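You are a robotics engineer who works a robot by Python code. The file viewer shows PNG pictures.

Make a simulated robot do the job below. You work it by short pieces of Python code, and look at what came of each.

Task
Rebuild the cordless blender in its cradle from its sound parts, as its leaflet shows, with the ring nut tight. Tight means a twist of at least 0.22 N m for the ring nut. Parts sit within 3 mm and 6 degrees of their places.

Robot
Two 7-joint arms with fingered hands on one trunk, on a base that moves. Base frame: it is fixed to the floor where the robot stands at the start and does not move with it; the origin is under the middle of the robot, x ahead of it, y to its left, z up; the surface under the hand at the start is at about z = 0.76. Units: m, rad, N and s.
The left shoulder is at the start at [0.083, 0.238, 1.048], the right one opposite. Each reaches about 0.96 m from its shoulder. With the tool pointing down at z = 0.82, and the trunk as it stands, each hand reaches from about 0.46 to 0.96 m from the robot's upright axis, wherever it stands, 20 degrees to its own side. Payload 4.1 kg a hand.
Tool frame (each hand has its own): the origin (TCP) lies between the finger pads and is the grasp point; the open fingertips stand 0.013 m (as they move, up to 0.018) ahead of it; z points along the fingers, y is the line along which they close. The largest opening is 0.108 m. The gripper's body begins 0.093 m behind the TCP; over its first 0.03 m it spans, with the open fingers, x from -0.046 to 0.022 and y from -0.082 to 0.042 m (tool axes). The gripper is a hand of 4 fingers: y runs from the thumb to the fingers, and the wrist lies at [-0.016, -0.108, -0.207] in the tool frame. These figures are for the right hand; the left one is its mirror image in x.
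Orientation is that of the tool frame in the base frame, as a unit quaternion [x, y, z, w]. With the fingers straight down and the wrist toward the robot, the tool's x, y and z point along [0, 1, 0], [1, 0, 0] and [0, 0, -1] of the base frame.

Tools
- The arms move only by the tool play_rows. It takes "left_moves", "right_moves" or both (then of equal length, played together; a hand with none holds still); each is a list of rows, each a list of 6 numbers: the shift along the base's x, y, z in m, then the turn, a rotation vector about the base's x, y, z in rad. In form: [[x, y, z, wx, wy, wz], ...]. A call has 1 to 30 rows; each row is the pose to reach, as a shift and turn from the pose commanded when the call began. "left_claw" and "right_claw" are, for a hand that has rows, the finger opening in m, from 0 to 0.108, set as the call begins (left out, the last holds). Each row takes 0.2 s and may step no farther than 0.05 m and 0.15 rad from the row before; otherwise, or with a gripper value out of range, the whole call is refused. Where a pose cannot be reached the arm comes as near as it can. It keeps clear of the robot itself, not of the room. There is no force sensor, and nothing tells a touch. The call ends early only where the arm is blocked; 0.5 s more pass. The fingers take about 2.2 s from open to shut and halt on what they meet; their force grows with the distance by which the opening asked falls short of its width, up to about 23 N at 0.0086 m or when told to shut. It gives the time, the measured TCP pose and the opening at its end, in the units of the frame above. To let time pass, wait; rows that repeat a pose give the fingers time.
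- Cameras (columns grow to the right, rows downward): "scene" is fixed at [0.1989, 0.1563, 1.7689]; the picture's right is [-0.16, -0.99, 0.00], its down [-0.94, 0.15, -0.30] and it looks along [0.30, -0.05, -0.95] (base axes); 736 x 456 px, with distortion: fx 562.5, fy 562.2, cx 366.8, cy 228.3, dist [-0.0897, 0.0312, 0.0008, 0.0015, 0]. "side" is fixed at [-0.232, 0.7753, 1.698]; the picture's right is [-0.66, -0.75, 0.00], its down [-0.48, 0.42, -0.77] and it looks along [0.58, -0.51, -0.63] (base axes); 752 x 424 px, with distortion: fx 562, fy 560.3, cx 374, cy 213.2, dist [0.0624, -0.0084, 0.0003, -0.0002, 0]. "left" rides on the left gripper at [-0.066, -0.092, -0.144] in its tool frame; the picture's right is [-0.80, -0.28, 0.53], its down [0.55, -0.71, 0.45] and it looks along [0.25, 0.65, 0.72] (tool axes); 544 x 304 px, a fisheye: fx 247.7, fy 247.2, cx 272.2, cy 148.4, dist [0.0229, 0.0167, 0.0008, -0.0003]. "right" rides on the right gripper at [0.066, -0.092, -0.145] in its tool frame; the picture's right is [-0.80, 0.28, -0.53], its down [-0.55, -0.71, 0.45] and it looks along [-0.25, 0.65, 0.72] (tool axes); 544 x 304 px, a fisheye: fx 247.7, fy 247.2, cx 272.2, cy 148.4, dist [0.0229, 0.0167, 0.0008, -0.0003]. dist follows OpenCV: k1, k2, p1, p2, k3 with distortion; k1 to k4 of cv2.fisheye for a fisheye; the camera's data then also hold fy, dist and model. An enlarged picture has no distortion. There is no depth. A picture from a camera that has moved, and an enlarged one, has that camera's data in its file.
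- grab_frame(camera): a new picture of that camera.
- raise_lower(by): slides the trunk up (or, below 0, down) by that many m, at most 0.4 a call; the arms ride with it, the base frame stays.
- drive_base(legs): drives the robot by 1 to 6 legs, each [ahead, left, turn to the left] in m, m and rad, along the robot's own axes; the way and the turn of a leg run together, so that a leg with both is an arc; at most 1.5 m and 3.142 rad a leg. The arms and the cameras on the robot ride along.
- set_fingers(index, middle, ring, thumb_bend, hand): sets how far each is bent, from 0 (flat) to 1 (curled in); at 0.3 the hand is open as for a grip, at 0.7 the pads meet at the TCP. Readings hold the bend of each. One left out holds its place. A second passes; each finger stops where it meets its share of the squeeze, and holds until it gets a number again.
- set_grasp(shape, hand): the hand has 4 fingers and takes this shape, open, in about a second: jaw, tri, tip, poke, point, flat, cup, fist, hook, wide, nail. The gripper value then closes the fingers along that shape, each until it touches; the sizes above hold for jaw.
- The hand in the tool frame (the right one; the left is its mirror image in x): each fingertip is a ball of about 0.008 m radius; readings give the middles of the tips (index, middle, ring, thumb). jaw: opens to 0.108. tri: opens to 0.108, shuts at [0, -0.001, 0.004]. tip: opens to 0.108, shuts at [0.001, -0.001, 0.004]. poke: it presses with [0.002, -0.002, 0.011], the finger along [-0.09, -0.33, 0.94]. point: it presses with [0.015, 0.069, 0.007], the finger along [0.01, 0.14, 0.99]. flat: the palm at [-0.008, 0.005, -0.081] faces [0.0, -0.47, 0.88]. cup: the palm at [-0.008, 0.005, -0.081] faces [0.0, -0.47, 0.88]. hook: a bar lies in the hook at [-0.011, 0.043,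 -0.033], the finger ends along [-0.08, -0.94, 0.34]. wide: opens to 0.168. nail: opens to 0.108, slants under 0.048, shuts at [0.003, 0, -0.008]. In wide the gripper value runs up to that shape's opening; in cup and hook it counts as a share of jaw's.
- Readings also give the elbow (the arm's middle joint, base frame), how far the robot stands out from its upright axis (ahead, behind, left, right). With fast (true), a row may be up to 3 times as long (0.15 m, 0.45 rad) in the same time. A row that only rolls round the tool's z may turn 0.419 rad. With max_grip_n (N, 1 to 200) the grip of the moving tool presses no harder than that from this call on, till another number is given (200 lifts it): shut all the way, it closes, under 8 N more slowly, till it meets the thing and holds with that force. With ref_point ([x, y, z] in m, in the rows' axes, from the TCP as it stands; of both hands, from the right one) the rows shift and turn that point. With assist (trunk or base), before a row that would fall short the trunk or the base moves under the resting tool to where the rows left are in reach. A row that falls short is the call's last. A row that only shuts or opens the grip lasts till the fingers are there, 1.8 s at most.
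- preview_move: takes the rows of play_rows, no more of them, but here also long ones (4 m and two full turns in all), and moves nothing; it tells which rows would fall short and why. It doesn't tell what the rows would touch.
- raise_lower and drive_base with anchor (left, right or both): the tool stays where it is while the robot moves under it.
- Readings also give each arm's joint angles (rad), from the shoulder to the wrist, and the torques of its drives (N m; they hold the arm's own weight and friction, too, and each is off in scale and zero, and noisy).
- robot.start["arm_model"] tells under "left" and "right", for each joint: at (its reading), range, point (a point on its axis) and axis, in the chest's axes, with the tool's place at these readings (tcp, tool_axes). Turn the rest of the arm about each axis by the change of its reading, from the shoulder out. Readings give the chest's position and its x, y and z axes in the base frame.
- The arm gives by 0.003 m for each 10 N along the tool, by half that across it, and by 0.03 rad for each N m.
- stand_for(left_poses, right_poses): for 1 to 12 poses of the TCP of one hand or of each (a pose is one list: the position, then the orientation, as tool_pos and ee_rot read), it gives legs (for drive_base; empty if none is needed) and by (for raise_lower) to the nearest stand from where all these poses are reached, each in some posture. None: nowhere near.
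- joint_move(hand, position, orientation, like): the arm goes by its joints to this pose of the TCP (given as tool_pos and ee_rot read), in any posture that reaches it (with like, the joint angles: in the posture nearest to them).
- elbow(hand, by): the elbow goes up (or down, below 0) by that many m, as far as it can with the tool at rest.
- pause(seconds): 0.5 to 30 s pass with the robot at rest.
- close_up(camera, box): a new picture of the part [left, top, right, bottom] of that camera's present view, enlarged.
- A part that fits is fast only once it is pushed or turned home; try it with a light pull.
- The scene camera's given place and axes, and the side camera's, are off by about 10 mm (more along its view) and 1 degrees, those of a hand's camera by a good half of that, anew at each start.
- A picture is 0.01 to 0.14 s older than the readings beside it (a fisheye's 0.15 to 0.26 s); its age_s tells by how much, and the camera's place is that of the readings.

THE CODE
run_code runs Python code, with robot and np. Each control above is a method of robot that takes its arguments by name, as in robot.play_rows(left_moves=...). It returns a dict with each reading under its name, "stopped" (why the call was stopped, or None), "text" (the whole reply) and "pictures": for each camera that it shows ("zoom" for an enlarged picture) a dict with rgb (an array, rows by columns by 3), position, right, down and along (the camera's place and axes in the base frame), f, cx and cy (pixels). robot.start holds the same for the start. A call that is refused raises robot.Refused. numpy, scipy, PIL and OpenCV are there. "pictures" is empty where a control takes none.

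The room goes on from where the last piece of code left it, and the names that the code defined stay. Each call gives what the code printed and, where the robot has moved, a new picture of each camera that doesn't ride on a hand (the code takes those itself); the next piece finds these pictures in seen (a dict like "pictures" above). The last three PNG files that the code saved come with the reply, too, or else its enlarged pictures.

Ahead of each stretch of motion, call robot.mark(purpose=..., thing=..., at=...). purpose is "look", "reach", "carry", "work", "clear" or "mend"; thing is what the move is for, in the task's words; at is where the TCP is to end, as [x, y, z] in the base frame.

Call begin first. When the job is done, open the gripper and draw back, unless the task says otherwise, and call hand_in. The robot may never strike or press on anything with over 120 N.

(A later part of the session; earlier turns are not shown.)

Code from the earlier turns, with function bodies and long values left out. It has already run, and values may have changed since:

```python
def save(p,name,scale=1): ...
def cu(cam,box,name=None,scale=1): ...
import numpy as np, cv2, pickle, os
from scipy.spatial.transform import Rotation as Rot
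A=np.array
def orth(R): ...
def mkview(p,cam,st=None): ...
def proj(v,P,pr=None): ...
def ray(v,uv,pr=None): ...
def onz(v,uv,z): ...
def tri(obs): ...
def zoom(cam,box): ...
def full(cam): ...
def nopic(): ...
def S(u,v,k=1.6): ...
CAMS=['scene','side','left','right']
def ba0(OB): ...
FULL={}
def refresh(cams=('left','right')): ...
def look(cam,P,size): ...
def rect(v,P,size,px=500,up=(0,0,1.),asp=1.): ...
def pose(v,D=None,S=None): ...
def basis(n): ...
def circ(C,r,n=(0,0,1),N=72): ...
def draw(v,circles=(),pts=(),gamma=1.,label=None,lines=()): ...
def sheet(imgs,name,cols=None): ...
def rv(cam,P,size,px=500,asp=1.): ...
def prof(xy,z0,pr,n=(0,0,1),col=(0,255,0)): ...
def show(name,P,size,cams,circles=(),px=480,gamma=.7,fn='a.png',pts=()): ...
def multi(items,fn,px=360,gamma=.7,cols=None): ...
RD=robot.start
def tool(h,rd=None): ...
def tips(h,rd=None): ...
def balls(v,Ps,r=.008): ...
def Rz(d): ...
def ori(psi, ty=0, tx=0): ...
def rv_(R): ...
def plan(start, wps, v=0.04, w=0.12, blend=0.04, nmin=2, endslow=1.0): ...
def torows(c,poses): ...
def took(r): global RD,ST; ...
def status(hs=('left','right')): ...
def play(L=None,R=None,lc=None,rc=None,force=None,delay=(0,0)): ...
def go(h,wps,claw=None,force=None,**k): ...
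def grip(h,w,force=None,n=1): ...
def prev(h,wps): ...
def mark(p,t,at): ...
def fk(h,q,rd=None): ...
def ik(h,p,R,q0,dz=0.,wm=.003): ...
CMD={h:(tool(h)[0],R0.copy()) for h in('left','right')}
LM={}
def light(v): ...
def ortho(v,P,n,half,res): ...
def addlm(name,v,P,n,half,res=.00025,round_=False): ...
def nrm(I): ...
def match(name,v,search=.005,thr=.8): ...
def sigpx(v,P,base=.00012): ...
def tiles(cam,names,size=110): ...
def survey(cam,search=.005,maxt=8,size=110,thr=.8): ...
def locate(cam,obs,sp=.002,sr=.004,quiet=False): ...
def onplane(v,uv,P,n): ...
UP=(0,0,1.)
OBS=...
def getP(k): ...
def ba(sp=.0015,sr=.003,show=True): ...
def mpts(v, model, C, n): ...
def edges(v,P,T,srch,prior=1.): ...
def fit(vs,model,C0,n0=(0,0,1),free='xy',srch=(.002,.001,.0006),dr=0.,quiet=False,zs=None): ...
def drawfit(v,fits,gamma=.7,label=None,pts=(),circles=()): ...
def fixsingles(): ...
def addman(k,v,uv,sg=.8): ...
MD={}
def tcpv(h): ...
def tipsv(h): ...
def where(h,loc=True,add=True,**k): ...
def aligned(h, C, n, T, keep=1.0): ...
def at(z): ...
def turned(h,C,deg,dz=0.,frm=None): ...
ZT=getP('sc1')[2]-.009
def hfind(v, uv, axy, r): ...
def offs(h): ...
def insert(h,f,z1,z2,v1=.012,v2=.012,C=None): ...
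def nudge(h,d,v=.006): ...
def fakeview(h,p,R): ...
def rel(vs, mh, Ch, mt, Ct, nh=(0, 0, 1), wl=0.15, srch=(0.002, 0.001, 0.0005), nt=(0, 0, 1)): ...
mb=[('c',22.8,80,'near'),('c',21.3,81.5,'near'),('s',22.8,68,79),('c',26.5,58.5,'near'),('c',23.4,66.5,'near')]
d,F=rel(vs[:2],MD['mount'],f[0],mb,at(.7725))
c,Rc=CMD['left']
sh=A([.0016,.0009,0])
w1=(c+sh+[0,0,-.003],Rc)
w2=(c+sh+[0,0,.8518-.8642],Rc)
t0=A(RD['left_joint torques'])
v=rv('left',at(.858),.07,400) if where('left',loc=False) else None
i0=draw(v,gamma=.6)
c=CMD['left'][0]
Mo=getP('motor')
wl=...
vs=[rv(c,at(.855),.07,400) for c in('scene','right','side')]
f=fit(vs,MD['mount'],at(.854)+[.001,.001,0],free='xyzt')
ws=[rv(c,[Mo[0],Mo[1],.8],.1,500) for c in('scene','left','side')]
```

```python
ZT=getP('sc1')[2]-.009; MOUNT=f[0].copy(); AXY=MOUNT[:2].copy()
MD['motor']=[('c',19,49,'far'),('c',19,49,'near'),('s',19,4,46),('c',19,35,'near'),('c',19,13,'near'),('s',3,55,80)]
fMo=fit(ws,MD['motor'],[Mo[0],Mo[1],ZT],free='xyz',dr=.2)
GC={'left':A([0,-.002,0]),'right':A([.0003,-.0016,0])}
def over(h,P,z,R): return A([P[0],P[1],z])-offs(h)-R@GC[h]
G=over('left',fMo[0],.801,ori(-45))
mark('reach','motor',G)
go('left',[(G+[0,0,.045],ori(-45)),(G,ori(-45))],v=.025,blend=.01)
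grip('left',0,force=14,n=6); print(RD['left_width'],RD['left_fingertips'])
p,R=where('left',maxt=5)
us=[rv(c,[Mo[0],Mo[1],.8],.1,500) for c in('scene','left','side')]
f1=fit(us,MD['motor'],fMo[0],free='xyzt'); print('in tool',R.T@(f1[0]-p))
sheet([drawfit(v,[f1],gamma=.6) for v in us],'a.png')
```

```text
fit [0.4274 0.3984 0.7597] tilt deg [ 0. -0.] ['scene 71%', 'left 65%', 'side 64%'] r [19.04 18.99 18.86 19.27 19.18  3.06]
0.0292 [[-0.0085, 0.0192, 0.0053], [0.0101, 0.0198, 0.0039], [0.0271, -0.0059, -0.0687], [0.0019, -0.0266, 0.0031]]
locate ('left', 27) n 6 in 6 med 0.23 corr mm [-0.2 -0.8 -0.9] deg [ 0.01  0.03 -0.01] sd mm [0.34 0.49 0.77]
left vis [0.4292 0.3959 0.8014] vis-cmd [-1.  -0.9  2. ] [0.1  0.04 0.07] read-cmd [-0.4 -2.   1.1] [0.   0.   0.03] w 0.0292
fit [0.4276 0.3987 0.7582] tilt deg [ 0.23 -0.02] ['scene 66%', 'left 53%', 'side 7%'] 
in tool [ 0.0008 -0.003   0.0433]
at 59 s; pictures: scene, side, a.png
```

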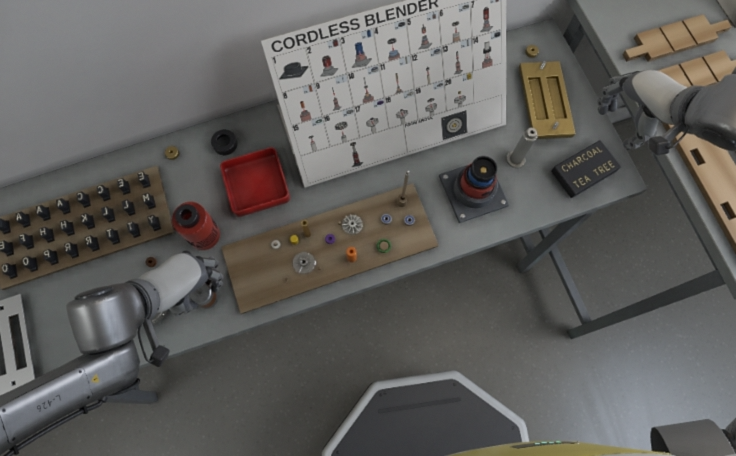

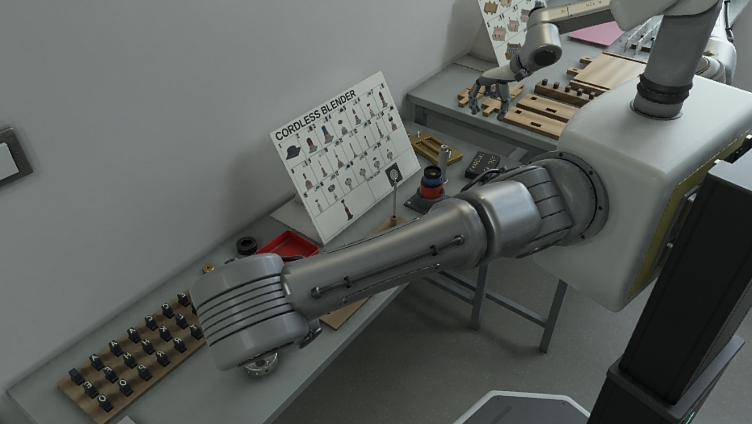

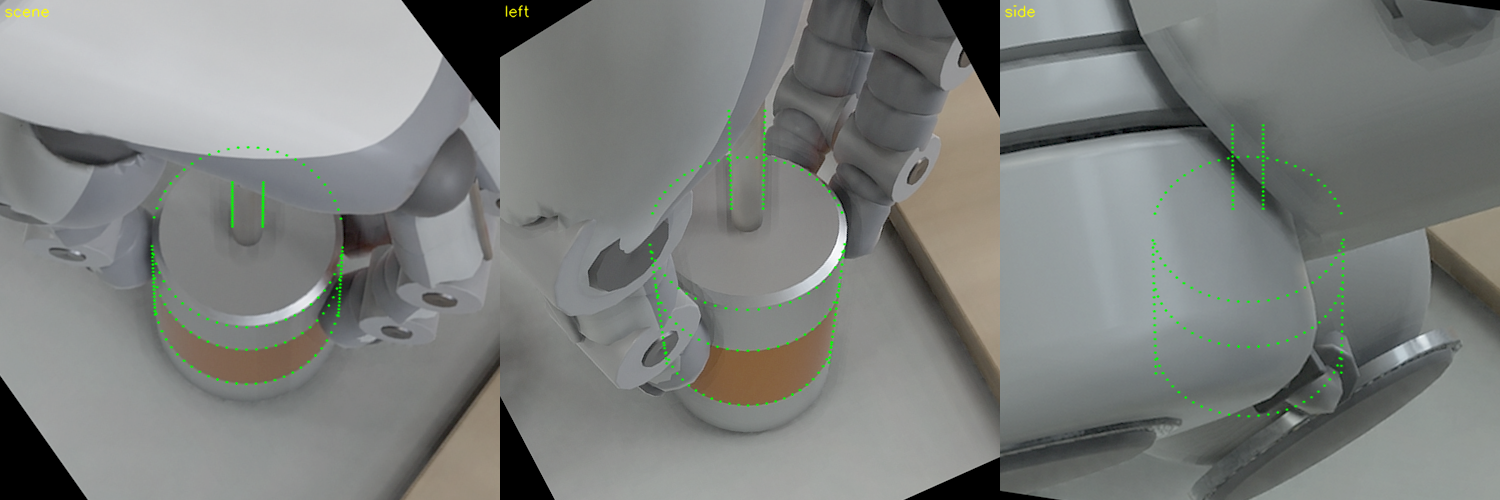

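```python
where('right')
zs=zoom('scene',[545,130,630,205]); Pk=onz(zs,(368,227),.778); zr=look('right',Pk,.13)
best=[]
for z in np.arange(.770,.795,.0005):
    P=onz(zs,(368,227),z); a,_=ortho(zs,P,UP,.02,.0003); b,_=ortho(zr,P,UP,.02,.0003); best.append((cv2.matchTemplate(nrm(a),nrm(b),cv2.TM_CCOEFF_NORMED)[0,0],z))
zk=max(best)[1]; print(max(best))
g=cv2.GaussianBlur(cv2.cvtColor(zs['rgb'],cv2.COLOR_RGB2GRAY),(0,0),3); Pk=onz(zs,(368,227),zk); n=0
for u in cv2.goodFeaturesToTrack(g,25,.3,60,blockSize=21)[:,0]:
    P=onz(zs,u,zk); T,ok=ortho(zs,P,UP,.007,.00025)
    if np.linalg.norm(P-Pk)<.04 and np.median(T)<70 and np.percentile(T.mean(2),70)<90 and addlm('K%d'%n,zs,P,UP,.007):
        m=match('K%d'%n,zr,.003)
        if m: OBS.append(('K%d'%n,light(zr),m[0],.6))
        n+=1
print(n)
c=CMD['left'][0]
w=aligned('left',f1[0]+[0,0,.0008],[0,0,1],at(.876))
mark('carry','motor',w[0])
go('left',[(c+[0,0,.07],CMD['left'][1]),([.51,.12,.975],w[1]),(w[0]+[0,.02,.058],w[1]),(w[0]+[0,0,.025],w[1]),w],blend=.05)
p,R=where('left'); where('right')
vs=[rv(c,at(.89),.1,600) for c in('left','right')]
f=fit(vs,MD['motor']+[('c',19,1.2,'near')],at(.876),free='xyzt')
mm=[('c',19.6,14,'near'),('c',22.75,1,'near'),('c',22.8,14,'near'),('s',22.8,2,13)]
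d,F=rel(vs,MD['motor'],f[0],mm,MOUNT,nh=f[1])
sheet([drawfit(v,x,gamma=.6) for v,x in zip(vs,F)],'a.png')
```

```text
locate ('right', 27) n 11 in 11 med 0.22 corr mm [ 0.9 -0.9  1. ] deg [ 0.09  0.03 -0.03] sd mm [0.72 0.41 0.35]
right vis [ 0.5787 -0.3306  0.9519] vis-cmd [-1.3 -0.6  1.9] [-0.1   0.19 -0.11] read-cmd [-0.9 -0.5  2.7] [-0.18  0.15 -0.02] w 0.0541
(np.float32(0.99243844), np.float64(0.7819999999999987))
5
locate ('left', 28) n 8 in 8 med 0.29 corr mm [-0.2 -2.3 -0.6] deg [ 0.09 -0.16  0.07] sd mm [0.68 0.51 0.54]
left vis [ 0.569  -0.1213  0.9176] vis-cmd [-0.2 -1.1  1.1] [ 0.2  -0.07  0.12] read-cmd [-1.5  0.   1.9] [0.   0.   0.03] w 0.0276
locate ('right', 28) n 14 in 14 med 0.47 corr mm [-0.5 -1.   1.2] deg [0.02 0.05 0.03] sd mm [0.28 0.32 0.3 ]
right vis [ 0.5789 -0.3322  0.9513] vis-cmd [-1.1 -2.2  1.3] [ 0.    0.18 -0.09] read-cmd [ 0.  -1.9  1.2] [-0.1   0.24 -0.02] w 0.0541
fit [ 0.5663 -0.1187  0.8758] tilt deg [0.97 0.15] ['left 55%', 'right 54%'] 
left held [ 0.5663 -0.1187  0.8758] 59% target [ 0.5666 -0.1184  0.8536] 82% side 0.37 along -0.32 mm
right held [ 0.5665 -0.1185  0.8758] 67% target [ 0.5668 -0.1182  0.8536] 76% side -0.11 along -0.37 mm
offset mm [-0.32 -0.33]
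at 64 s; pictures: scene, side, a.png
```

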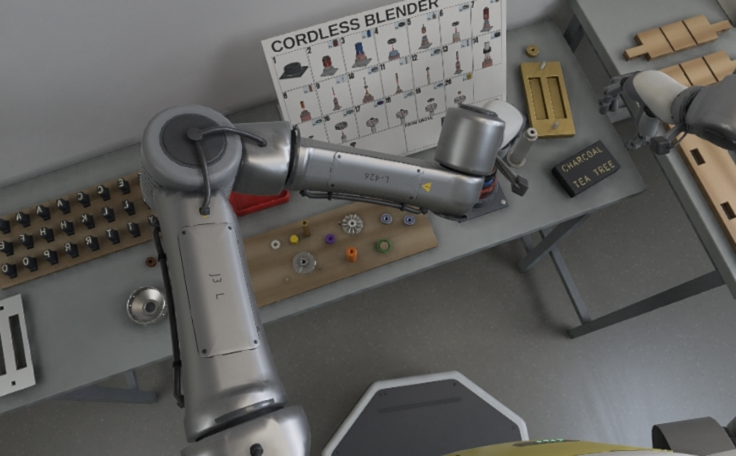

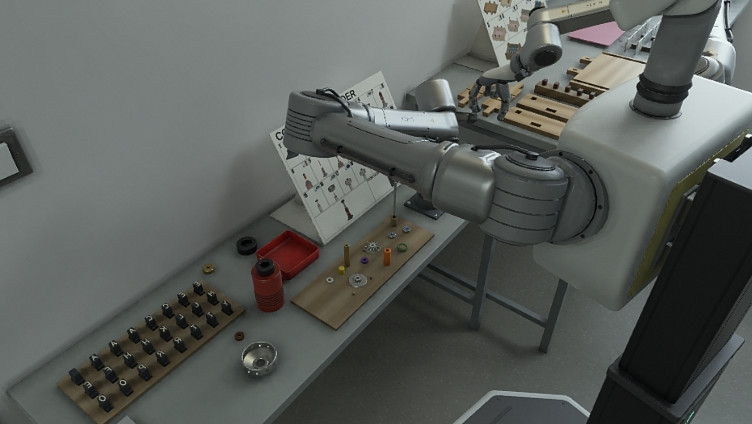

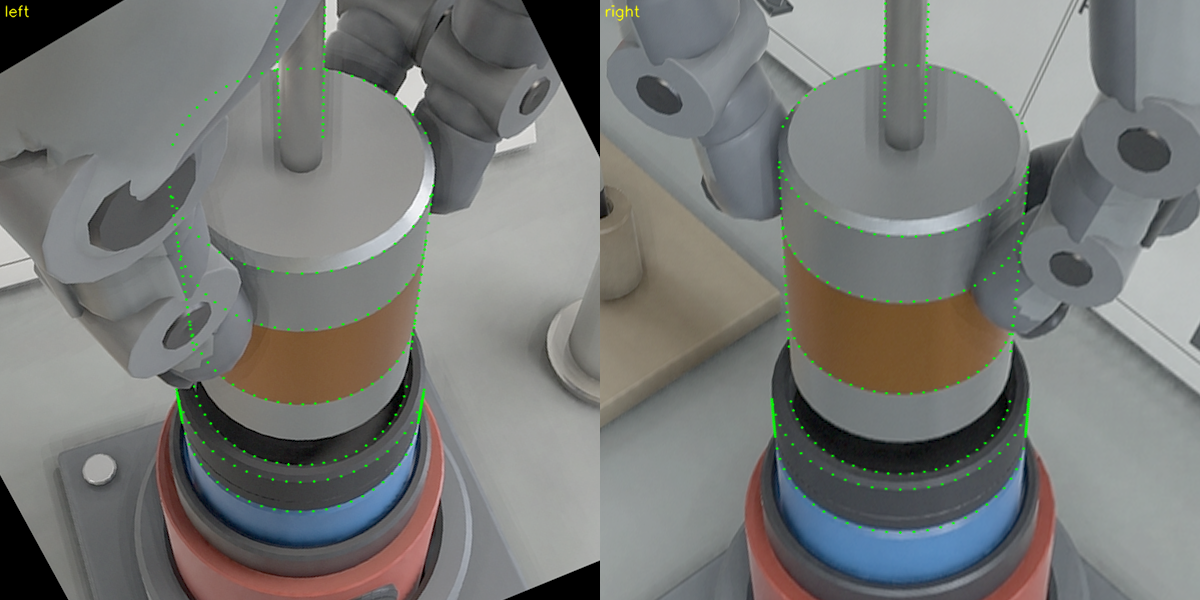

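```python
def seat(h,f,d,z1,z2,v=.008,keep=1.):
    T=f[0]-d
    w1=aligned(h,f[0],f[1],[T[0],T[1],z1],keep); w2=aligned(h,f[0],f[1],[T[0],T[1],z2],keep)
    t0=A(RD[h+'_joint torques']); go(h,[w1,w2],v=v,blend=.002); print('dtorque',A(RD[h+'_joint torques'])-t0)
    return w2
mark('carry','motor',CMD['left'][0]+[0,0,-.02])
seat('left',f,d,.872,.856)
p,R=where('left'); where('right')
vs=[rv(c,at(.885),.09,500) for c in('left','right')]
f=fit(vs,MD['motor'],at(.8578),free='xyzt')
sheet([drawfit(v,[f],gamma=.6) for v in vs],'a.png')
```

```text
dtorque [-3.23 -1.97 -3.07 -0.49  1.01 -0.14 -0.06]
locate ('left', 29) n 7 in 7 med 0.29 corr mm [ 1.1 -0.6  0.6] deg [ 0.07 -0.07  0.04] sd mm [0.69 0.61 0.57]
left vis [ 0.5687 -0.1209  0.9017] vis-cmd [-0.1 -0.9  4.9] [-0.16 -0.13  0.1 ] read-cmd [-0.1 -1.5  6.1] [-0.11 -0.01 -0.08] w 0.028
locate ('right', 29) n 13 in 13 med 0.34 corr mm [-0.7 -1.1  1.3] deg [0.04 0.04 0.04] sd mm [0.29 0.36 0.32]
right vis [ 0.5784 -0.3321  0.9517] vis-cmd [-1.6 -2.1  1.7] [ 0.    0.13 -0.07] read-cmd [-0.3 -1.8  1.5] [-0.01  0.16 -0.02] w 0.0541
fit [ 0.5665 -0.1183  0.8604] tilt deg [0.34 0.24] ['left 57%', 'right 75%']
at 65 s; pictures: scene, side, a.png
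```

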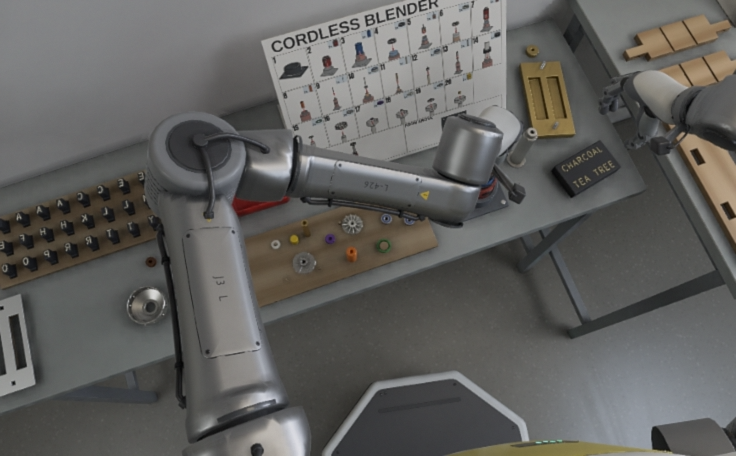

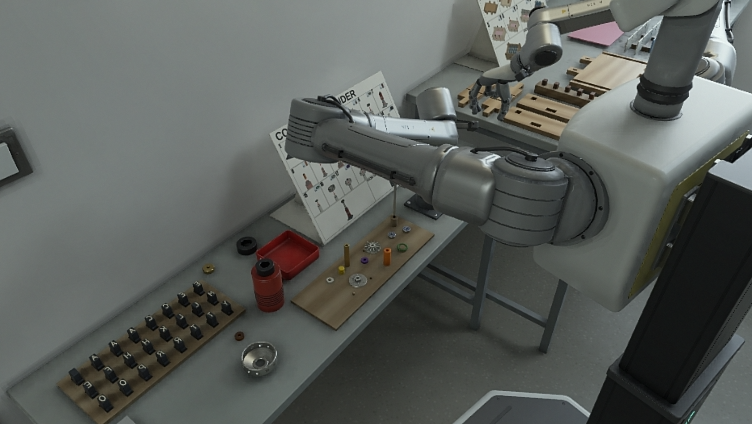

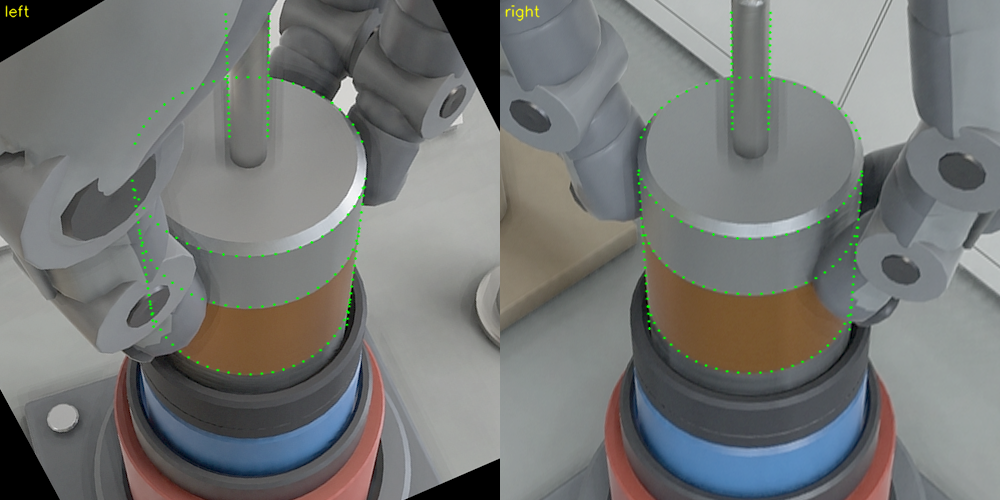

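```python
p,R=tcpv('left')
X,e=tri([(vs[0],(150,358)),(vs[1],(88,210))]); print('thumb nail in tool',R.T@(X-p),e, RD['left_fingertips'])
ZB=getP('bc1')[2]; print('ZB',ZB); 
ims=[]
for k,s in (('fan',.05),('b1',.035),('oring',.04),('seal',.035),('washer',.035),('cap',.035),('disc',.055),('coupler',.06)):
    P=getP(k+'_m'); print(k,P,'h %.1f'%((P[2]-ZB)*1e3))
    v=rv('side',[P[0],P[1],(P[2]+ZB)/2],s,400); ims.append(draw(v,gamma=.7,label=k,pts=[P,[P[0],P[1],ZB]]))
sheet(ims,'a.png',4)
```

```text
thumb nail in tool [-0.0017 -0.0331  0.0119] [6.240075682751231e-05, 6.240075682742054e-05] [[-0.0097, 0.019, 0.0041], [0.0089, 0.0196, 0.0042], [0.0266, -0.0039, -0.0708], [0.0022, -0.0258, 0.0022]]
ZB 0.7652016617563845
fan [0.5285 0.1205 0.7762] h 11.0
b1 [0.5284 0.0567 0.7754] h 10.2
oring [0.4773 0.0691 0.7756] h 10.4
seal [0.5052 0.1644 0.7724] h 7.2
washer [0.5091 0.2651 0.7698] h 4.6
cap [0.5112 0.2293 0.7818] h 16.6
disc [0.4675 0.2173 0.7762] h 11.0
coupler [0.4651 0.1296 0.8108] h 45.6
at 65 s; pictures: a.png
```

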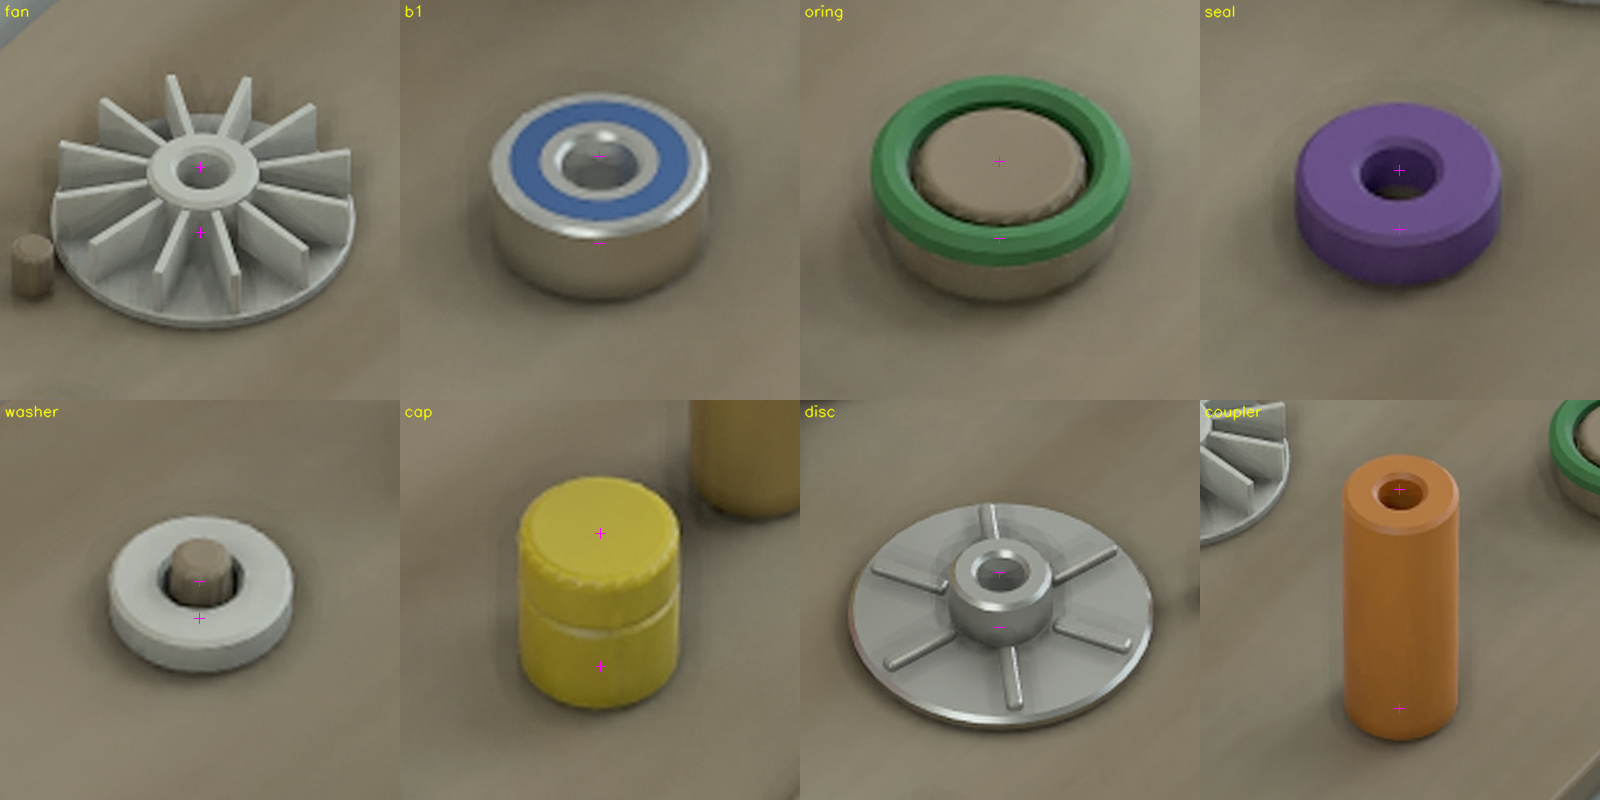

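```python
mark('clear','motor',CMD['left'][0]+[0,0,.07])
grip('left',.048,n=3); print(RD['left_width'])
c=CMD['left'][0]; Fa=getP('fan_m'); Rf=ori(-38)
H=A([Fa[0],Fa[1],.815])-A([-.001,-.001,.0018])-Rf@GC['left']
wl=[(c+[0,0,.075],CMD['left'][1]),([.535,.07,.965],Rf),(H+[0,0,.07],Rf),(H,Rf)]
prev('left',wl)
mark('reach','fan',wl[-1][0]); go('left',wl,blend=.05); status(['left'])
where('left'); where('right')
vs=[rv(c,at(.90),.12,420) for c in('scene','right','side')]
f=fit(vs[:2],MD['motor'],at(.860),free='xyzt'); MOTOR=f
MD['fan']=[('c',19,1,'near'),('c',7,9.3,'all'),('c',3.3,9.3,'all')]
ws=[rv(c,[Fa[0],Fa[1],.771],.05,500) for c in('scene','left','side')]
fF=fit(ws[:2],MD['fan'],[Fa[0],Fa[1],ZB],free='xyz',srch=(.001,.0005),dr=.3)
sheet([drawfit(v,[f],gamma=.6) for v in vs],'a.png'); sheet([drawfit(v,[fF],gamma=.8) for v in ws],'b.png')
```

```text
0.0478
every row is in reach
left fingertips at the last pose, as now bent (base frame): [[0.549, 0.093, 0.81], [0.56, 0.107, 0.811], [0.541, 0.145, 0.875], [0.506, 0.141, 0.812]]
left pos [0.529  0.1192 0.8166] err mm [-2.1 -1.1  3.4] rot err deg [ 0.   0.  -0.3] w 0.0478 q [ 1.07  1.03 -1.7   2.17  0.31 -0.78  1.27]
locate ('left', 31) n 11 in 11 med 0.29 corr mm [0.2 1.4 4.3] deg [0.08 0.11 0.13] sd mm [0.24 0.32 0.46]
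left vis [0.5299 0.1208 0.8198] vis-cmd [-1.2  0.5  6.6] [ 0.06  0.17 -0.14] read-cmd [-2.1 -1.1  3.4] [ 0.   0.  -0.3] w 0.0478
locate ('right', 31) n 16 in 16 med 0.44 corr mm [ 1.1 -0.4  1.2] deg [0.08 0.14 0.13] sd mm [0.25 0.29 0.27]
right vis [ 0.5791 -0.3316  0.9516] vis-cmd [-0.9 -1.6  1.6] [-0.03  0.2  -0.07] read-cmd [-0.1 -1.4  1.5] [-0.1   0.24 -0.02] w 0.0541
fit [ 0.5666 -0.118   0.8607] tilt deg [ 0.24 -0.07] ['scene 79%', 'right 68%'] 
fit [0.5284 0.1206 0.766 ] tilt deg [ 0. -0.] ['scene 49%', 'left 94%'] r [18.97  6.99  3.35]
at 70 s; pictures: scene, side, a.png, b.png
```

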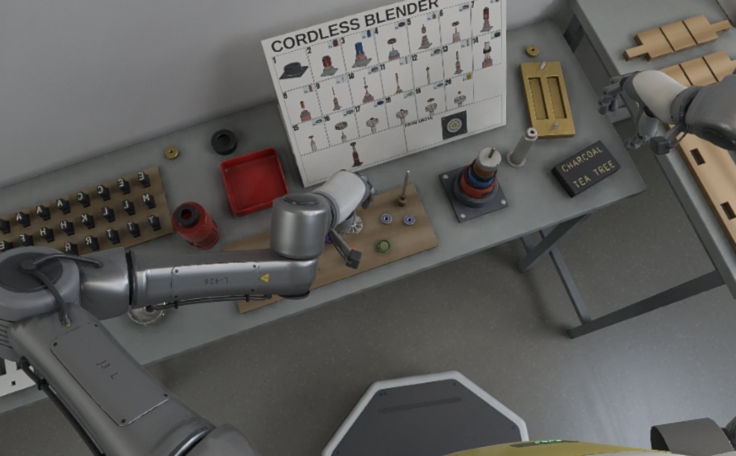

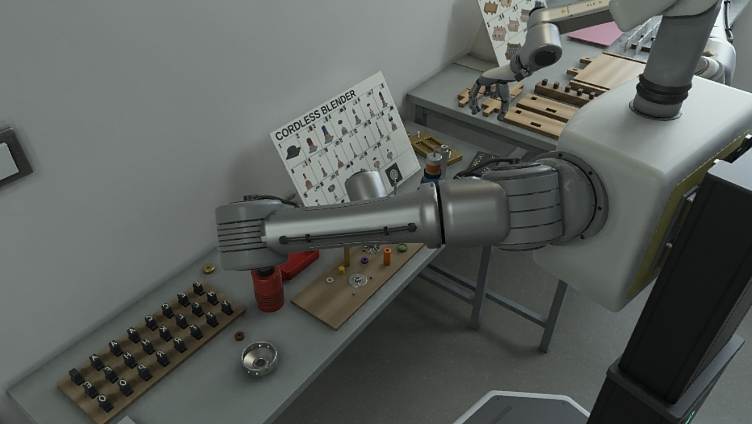

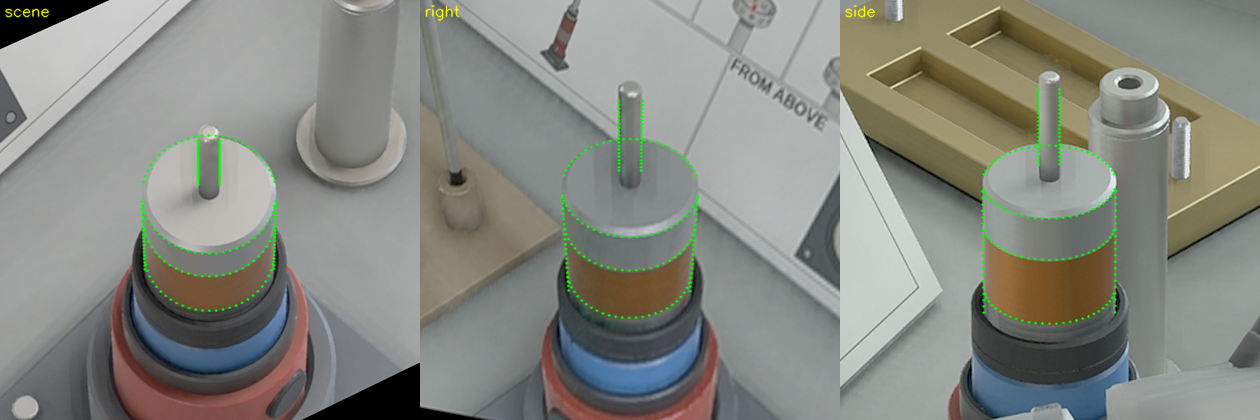

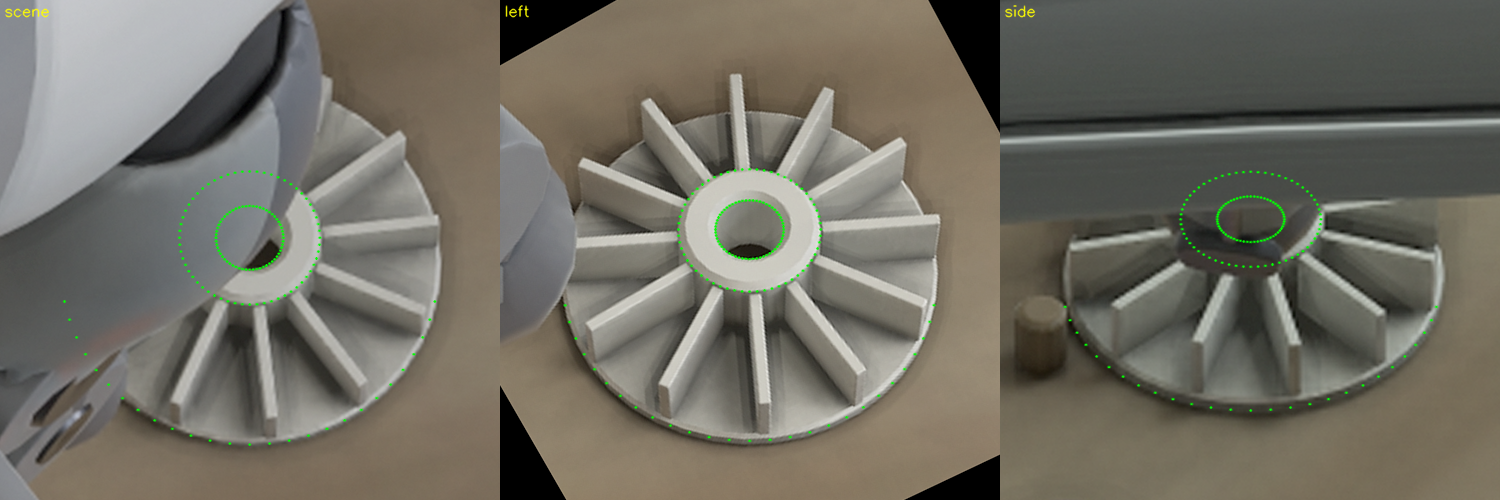

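```python
where('left',add=False); r=robot.grab_frame(camera='left'); print(r['taken'],r['pictures']['left']['age_s'])
took(robot.pause(seconds=.5)); print(RD['t']); where('left',add=False)
o=survey('left'); print([(x[0],round(float(q),1)) for x,q in zip(o,locate('left',o))]); nopic()
```

```text
locate ('left', 31) n 11 in 11 med 0.43 corr mm [0.2 1.4 4.3] deg [0.09 0.12 0.13] sd mm [0.25 0.32 0.45]
left vis [0.5298 0.1209 0.8199] vis-cmd [-1.3  0.6  6.7] [ 0.07  0.18 -0.15] read-cmd [-2.1 -1.1  3.4] [ 0.   0.  -0.3] w 0.0478
 0.236
70.4
locate ('left', 32) n 12 in 12 med 0.43 corr mm [-0.5  0.8 -0.2] deg [-0.    0.05  0.11] sd mm [0.23 0.32 0.4 ]
left vis [0.5295 0.1201 0.8158] vis-cmd [-1.6 -0.2  2.6] [-0.02  0.08 -0.14] read-cmd [-2.  -1.1  3.7] [ 0.   0.  -0.3] w 0.0478
locate ('left', 32) n 12 in 12 med 0.54 corr mm [-0.5  0.9 -0.2] deg [0.01 0.05 0.11] sd mm [0.23 0.33 0.41]
[('L1', 0.8), ('L2', 1.4), ('L4', 0.5), ('L17', 0.6), ('L22', 0.3), ('L29', 0.4), ('L13', 0.1), ('L15', 0.7), ('L16', 0.2), ('b2', 1.0), ('sc1', 0.9), ('L0', 0.3)]
at 70 s; pictures: scene, side, n.png
```

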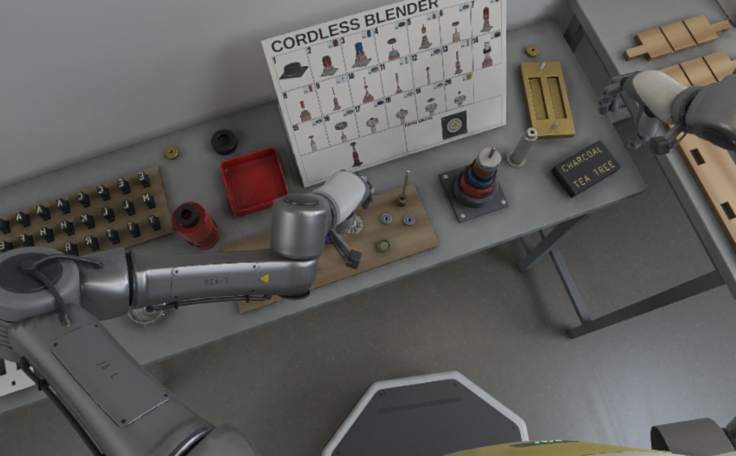

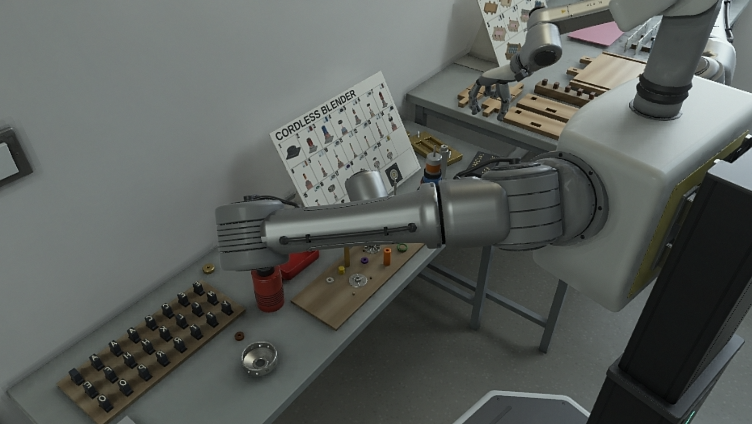

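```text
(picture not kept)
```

```python
_plan=plan
def plan(start,wps,tail=True,**k):
    x=_plan(start,wps,**k)
    if tail:
        a=x[-2] if len(x)>1 else start; b=x[-1]; L=np.linalg.norm(b[0]-a[0])+.2*np.linalg.norm(rv_(b[1]@a[1].T))
        if L>.0008:
            s=1-.0002/L; x=x[:-1]+[(a[0]+s*(b[0]-a[0]),Rot.from_rotvec(s*rv_(b[1]@a[1].T)).as_matrix()@a[1]),b]
    return x
ZB=0.7655
G=over('left',fF[0],ZB+.013,Rf)
mark('reach','fan',G)
go('left',[(G,Rf)],v=.015)
p,R=where('left',maxt=6); v1=rv('left',[Fa[0],Fa[1],.772],.085,520); f0=fit([v1],MD['fan'],fF[0],free='xy',srch=(.001,.0005)); i1=drawfit(v1,[f0],gamma=.7)
grip('left',0,force=8,n=6); print(RD['left_width'],RD['left_fingertips'])
p,R=where('left',maxt=6)
v2=rv('left',[Fa[0],Fa[1],.772],.085,520); f1=fit([v2],MD['fan'],fF[0],free='xyzt',zs=.0005); print('in tool',R.T@(f1[0]-p))
sheet([i1,drawfit(v2,[f1],gamma=.7)],'a.png')
```

```text
locate ('left', 33) n 10 in 10 med 0.28 corr mm [-0.2 -0.1 -0.1] deg [0.08 0.04 0.02] sd mm [0.17 0.54 0.59]
left vis [0.5306 0.1192 0.7814] vis-cmd [-1.1 -0.3  5.5] [-0.    0.01 -0.2 ] read-cmd [-1.4 -0.6  5.8] [-0.05 -0.15 -0.3 ] w 0.048
fit [0.5285 0.1206 0.766 ] tilt deg [ 0. -0.] ['left 87%'] 
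0.0277 [[-0.0097, 0.019, 0.0043], [0.0086, 0.0198, 0.0039], [0.0277, -0.0073, -0.0626], [0.0027, -0.028, 0.003]]
locate ('left', 34) n 10 in 10 med 0.36 corr mm [-0.4 -0.5 -1.1] deg [ 0.05 -0.01  0.04] sd mm [0.17 0.54 0.6 ]
left vis [0.5309 0.1188 0.7807] vis-cmd [-0.8 -0.8  4.7] [-0.05  0.01 -0.16] read-cmd [-1.1 -0.7  6. ] [-0.1  -0.05 -0.3 ] w 0.0277
fit [0.529  0.1208 0.765 ] tilt deg [-0.27  0.68] ['left 93%'] 
in tool [ 0.0005 -0.0028  0.0156]
at 73 s; pictures: scene, side, a.png
```

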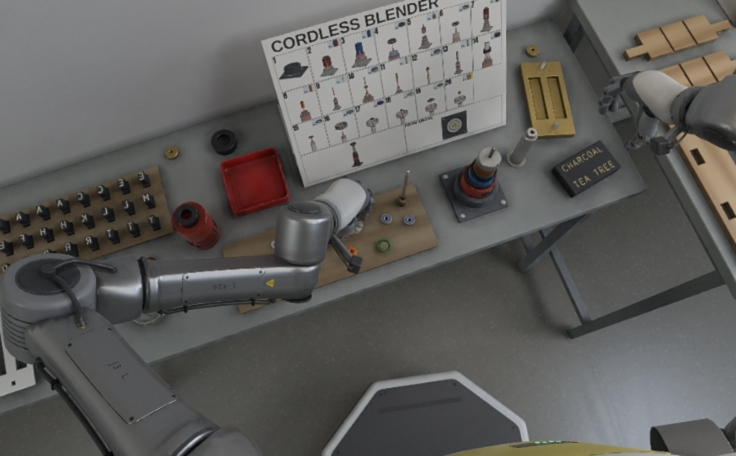

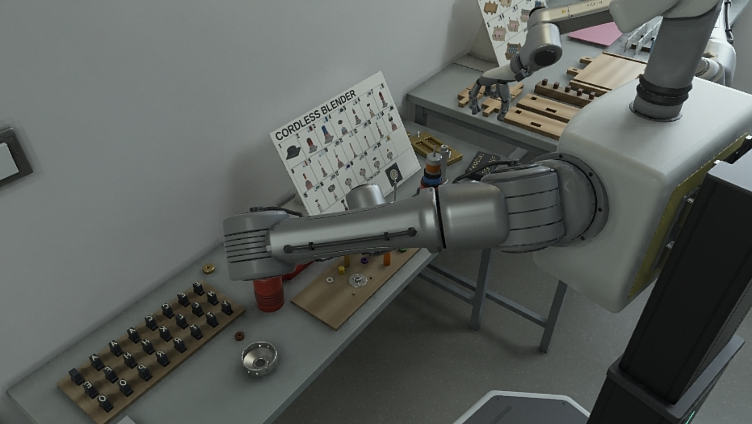

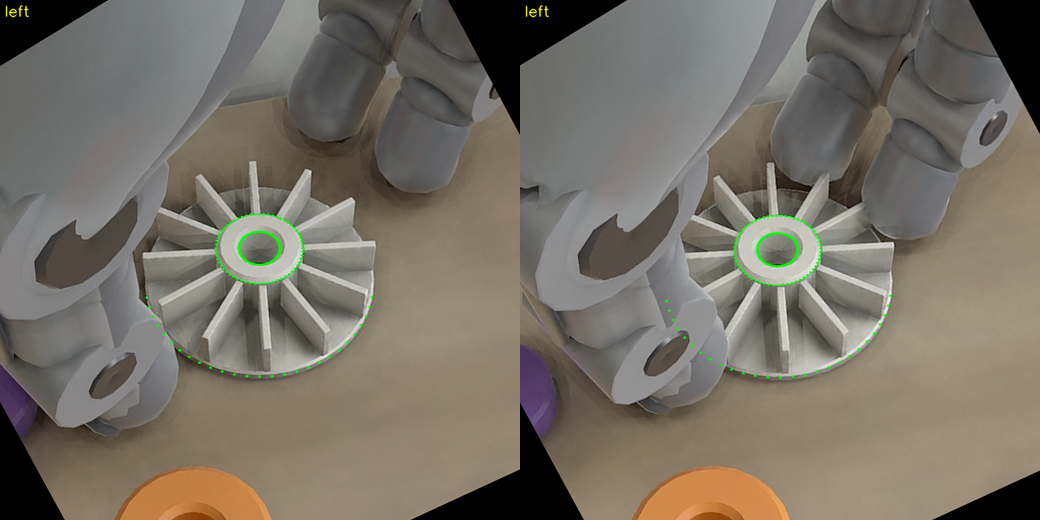

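```python
c=CMD['left'][0]; AXY=A([.5668,-.118])
C=f1[0]+[0,0,.0007]+[0,0,-.0028]   # the arm stands 2.8 mm above its command while the tips press on the board
w=aligned('left',C,[0,0,1],at(.9505))
mark('carry','fan',w[0])
x=plan(CMD['left'],[(c+[0,0,.03],Rf)],v=.008,tail=False)[:-1]
x+=plan(x[-1],[(c+[0,0,.10],Rf),([.535,.06,.985],Rf),(w[0]+[0,.02,.025],w[1]),(w[0]+[0,0,.012],w[1]),w],blend=.04,v=.035)
play(L=x); 
p,R=where('left'); where('right')
vs=[rv(c,at(.945),.07,600) for c in('left','right')]
f=fit(vs,MD['fan'],at(.9505),free='xyzt'); print('in tool',R.T@(f[0]-p))
sheet([drawfit(v,[f,MOTOR],gamma=.7) for v in vs],'a.png')
```

```text
locate ('left', 35) n 12 in 12 med 0.37 corr mm [-0.3 -0.5 -0.8] deg [-0.03 -0.09  0.05] sd mm [0.48 0.42 0.35]
left vis [ 0.5679 -0.1201  0.9663] vis-cmd [-1.5 -0.9  2.8] [-0.01 -0.06 -0.17] read-cmd [-2.  -0.9  2.4] [ 0.   0.  -0.3] w 0.0173
locate ('right', 35) n 15 in 15 med 0.36 corr mm [ 1.  -0.5 -0.3] deg [ 0.12  0.03 -0.04] sd mm [0.26 0.32 0.29]
right vis [ 0.5789 -0.3321  0.9513] vis-cmd [-1.1 -2.1  1.3] [ 0.02  0.17 -0.08] read-cmd [ 0.  -0.7  1.6] [-0.01  0.16 -0.02] w 0.0541
fit [ 0.5647 -0.1197  0.9527] tilt deg [1.6  4.12] ['left 31%', 'right 17%'] 
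in tool [-0.0017 -0.0028  0.0136]
at 79 s; pictures: scene, side, a.png
```

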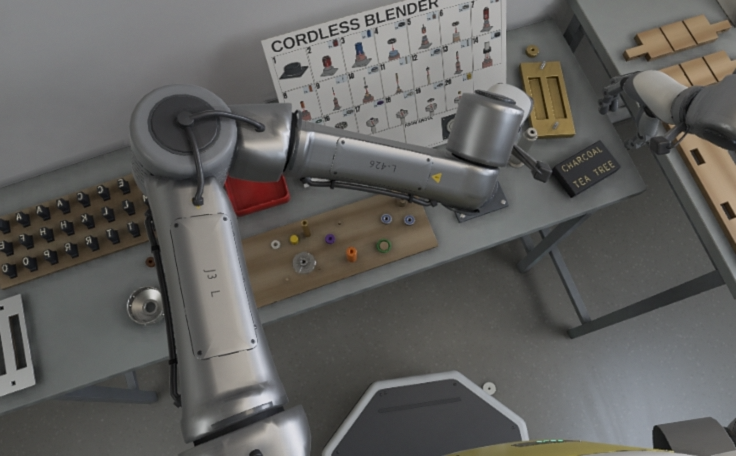

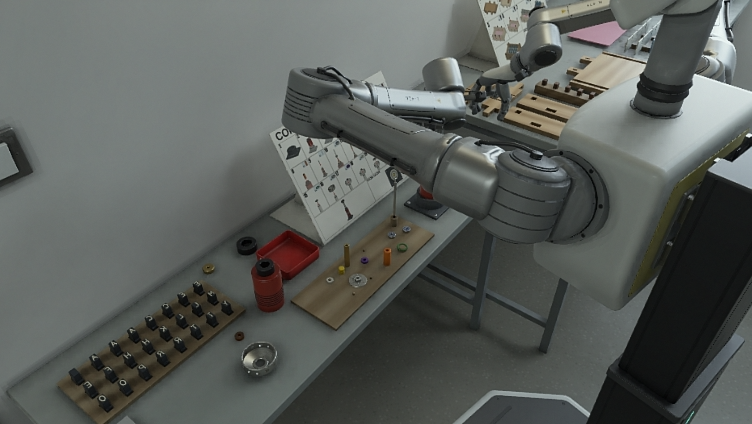

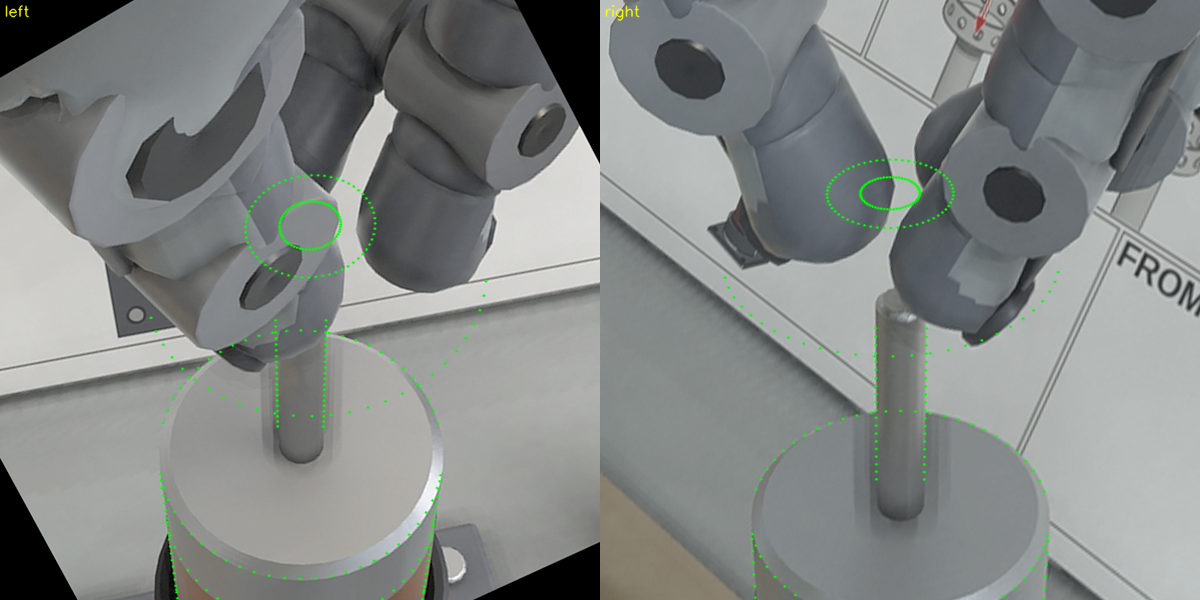

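```python
refresh(CAMS); LM['fan']['on']=False
zf=zoom('scene',[429,350,549,425]); zb=zoom('scene',[225,160,460,310])
save(zf['rgb'],'a.png'); save(zb['rgb'],'b.png',1.3)
print(onz(FULL['scene'],(489,388),.005)); print(RD['text'])
for k in ('b1','b2','oring','seal','coupler','spacer','disc','cap','washer'):
    m=match(k,zb,.004,.5); print(k,None if m is None else (round(m[1],2),np.round(m[2]*1e3,1)))
```

```text
[ 0.2065 -0.2414  0.005 ]
t: 77.8
left_tool_pos: [0.5674, -0.1202, 0.9659]
left_ee_rot: [0.9, 0.436, 0.0, 0.0]
left_width: 0.0173
left_shape: tri
left_bend: [0.66, 0.66, 0.98, 0.63]
left_fingertips: [[-0.0091, 0.0136, 0.0033], [0.0085, 0.0132, 0.0047], [0.0272, -0.0058, -0.0654], [0.0009, -0.0161, 0.0031]]
left_joint angles: [1.553, 0.548, -1.611, 2.002, 0.798, -1.026, 1.396]
left_joint torques: [20.17, 7.36, 10.12, -0.89, -1.24, 0.29, -0.02]
left_elbow: [0.471, 0.2961, 1.2456]
right_tool_pos: [0.58, -0.3307, 0.9516]
right_ee_rot: [0.643, 0.766, -0.001, -0.001]
right_width: 0.0541
right_shape: tri
right_bend: [0.5, 0.5, 0.95, 0.5]
right_fingertips: [[0.0091, 0.035, 0.0051], [-0.0094, 0.0352, 0.0034], [-0.0274, -0.0083, -0.0606], [-0.0037, -0.0346, 0.0036]]
right_joint angles: [1.299, 1.504, -1.489, 1.936, -1.957, 0.721, -2.361]
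right_joint torques: [14.73, 8.28, 9.46, -0.95, 0.62, -0.39, -0.12]
right_elbow: [0.2505, -0.5805, 1.2918]
left joints allow a turn about the tool's z of: [0.698, -1.92]
trunk travel left (down, up): [-0.72, 0.22]
robot x, y, heading: [-0.0012, 0.0021, -0.001]
stands out: [0.653, 0.289, 0.365, 0.661]
chest position: [0.0051, -0.0023, 1.215]
chest axes: [[1.0, -0.0001, -0.0041], [0.0001, 1.0, 0.0017], [0.0041, -0.0017, 1.0]]
b1 (0.96, array([0.3, 0.2, 0. ]))
b2 (0.97, array([0.3, 0.2, 0. ]))
oring (0.96, array([0.4, 0. , 0. ]))
seal (0.94, array([0.3, 0.3, 0. ]))
coupler (0.97, array([0.3, 0.1, 0. ]))
spacer (0.94, array([0.2, 0.2, 0. ]))
disc (0.96, array([0.4, 0.2, 0. ]))
cap (0.93, array([0.4, 0.3, 0. ]))
washer (0.93, array([0.4, 0.3, 0. ]))
at 79 s; pictures: a.png, b.png
```

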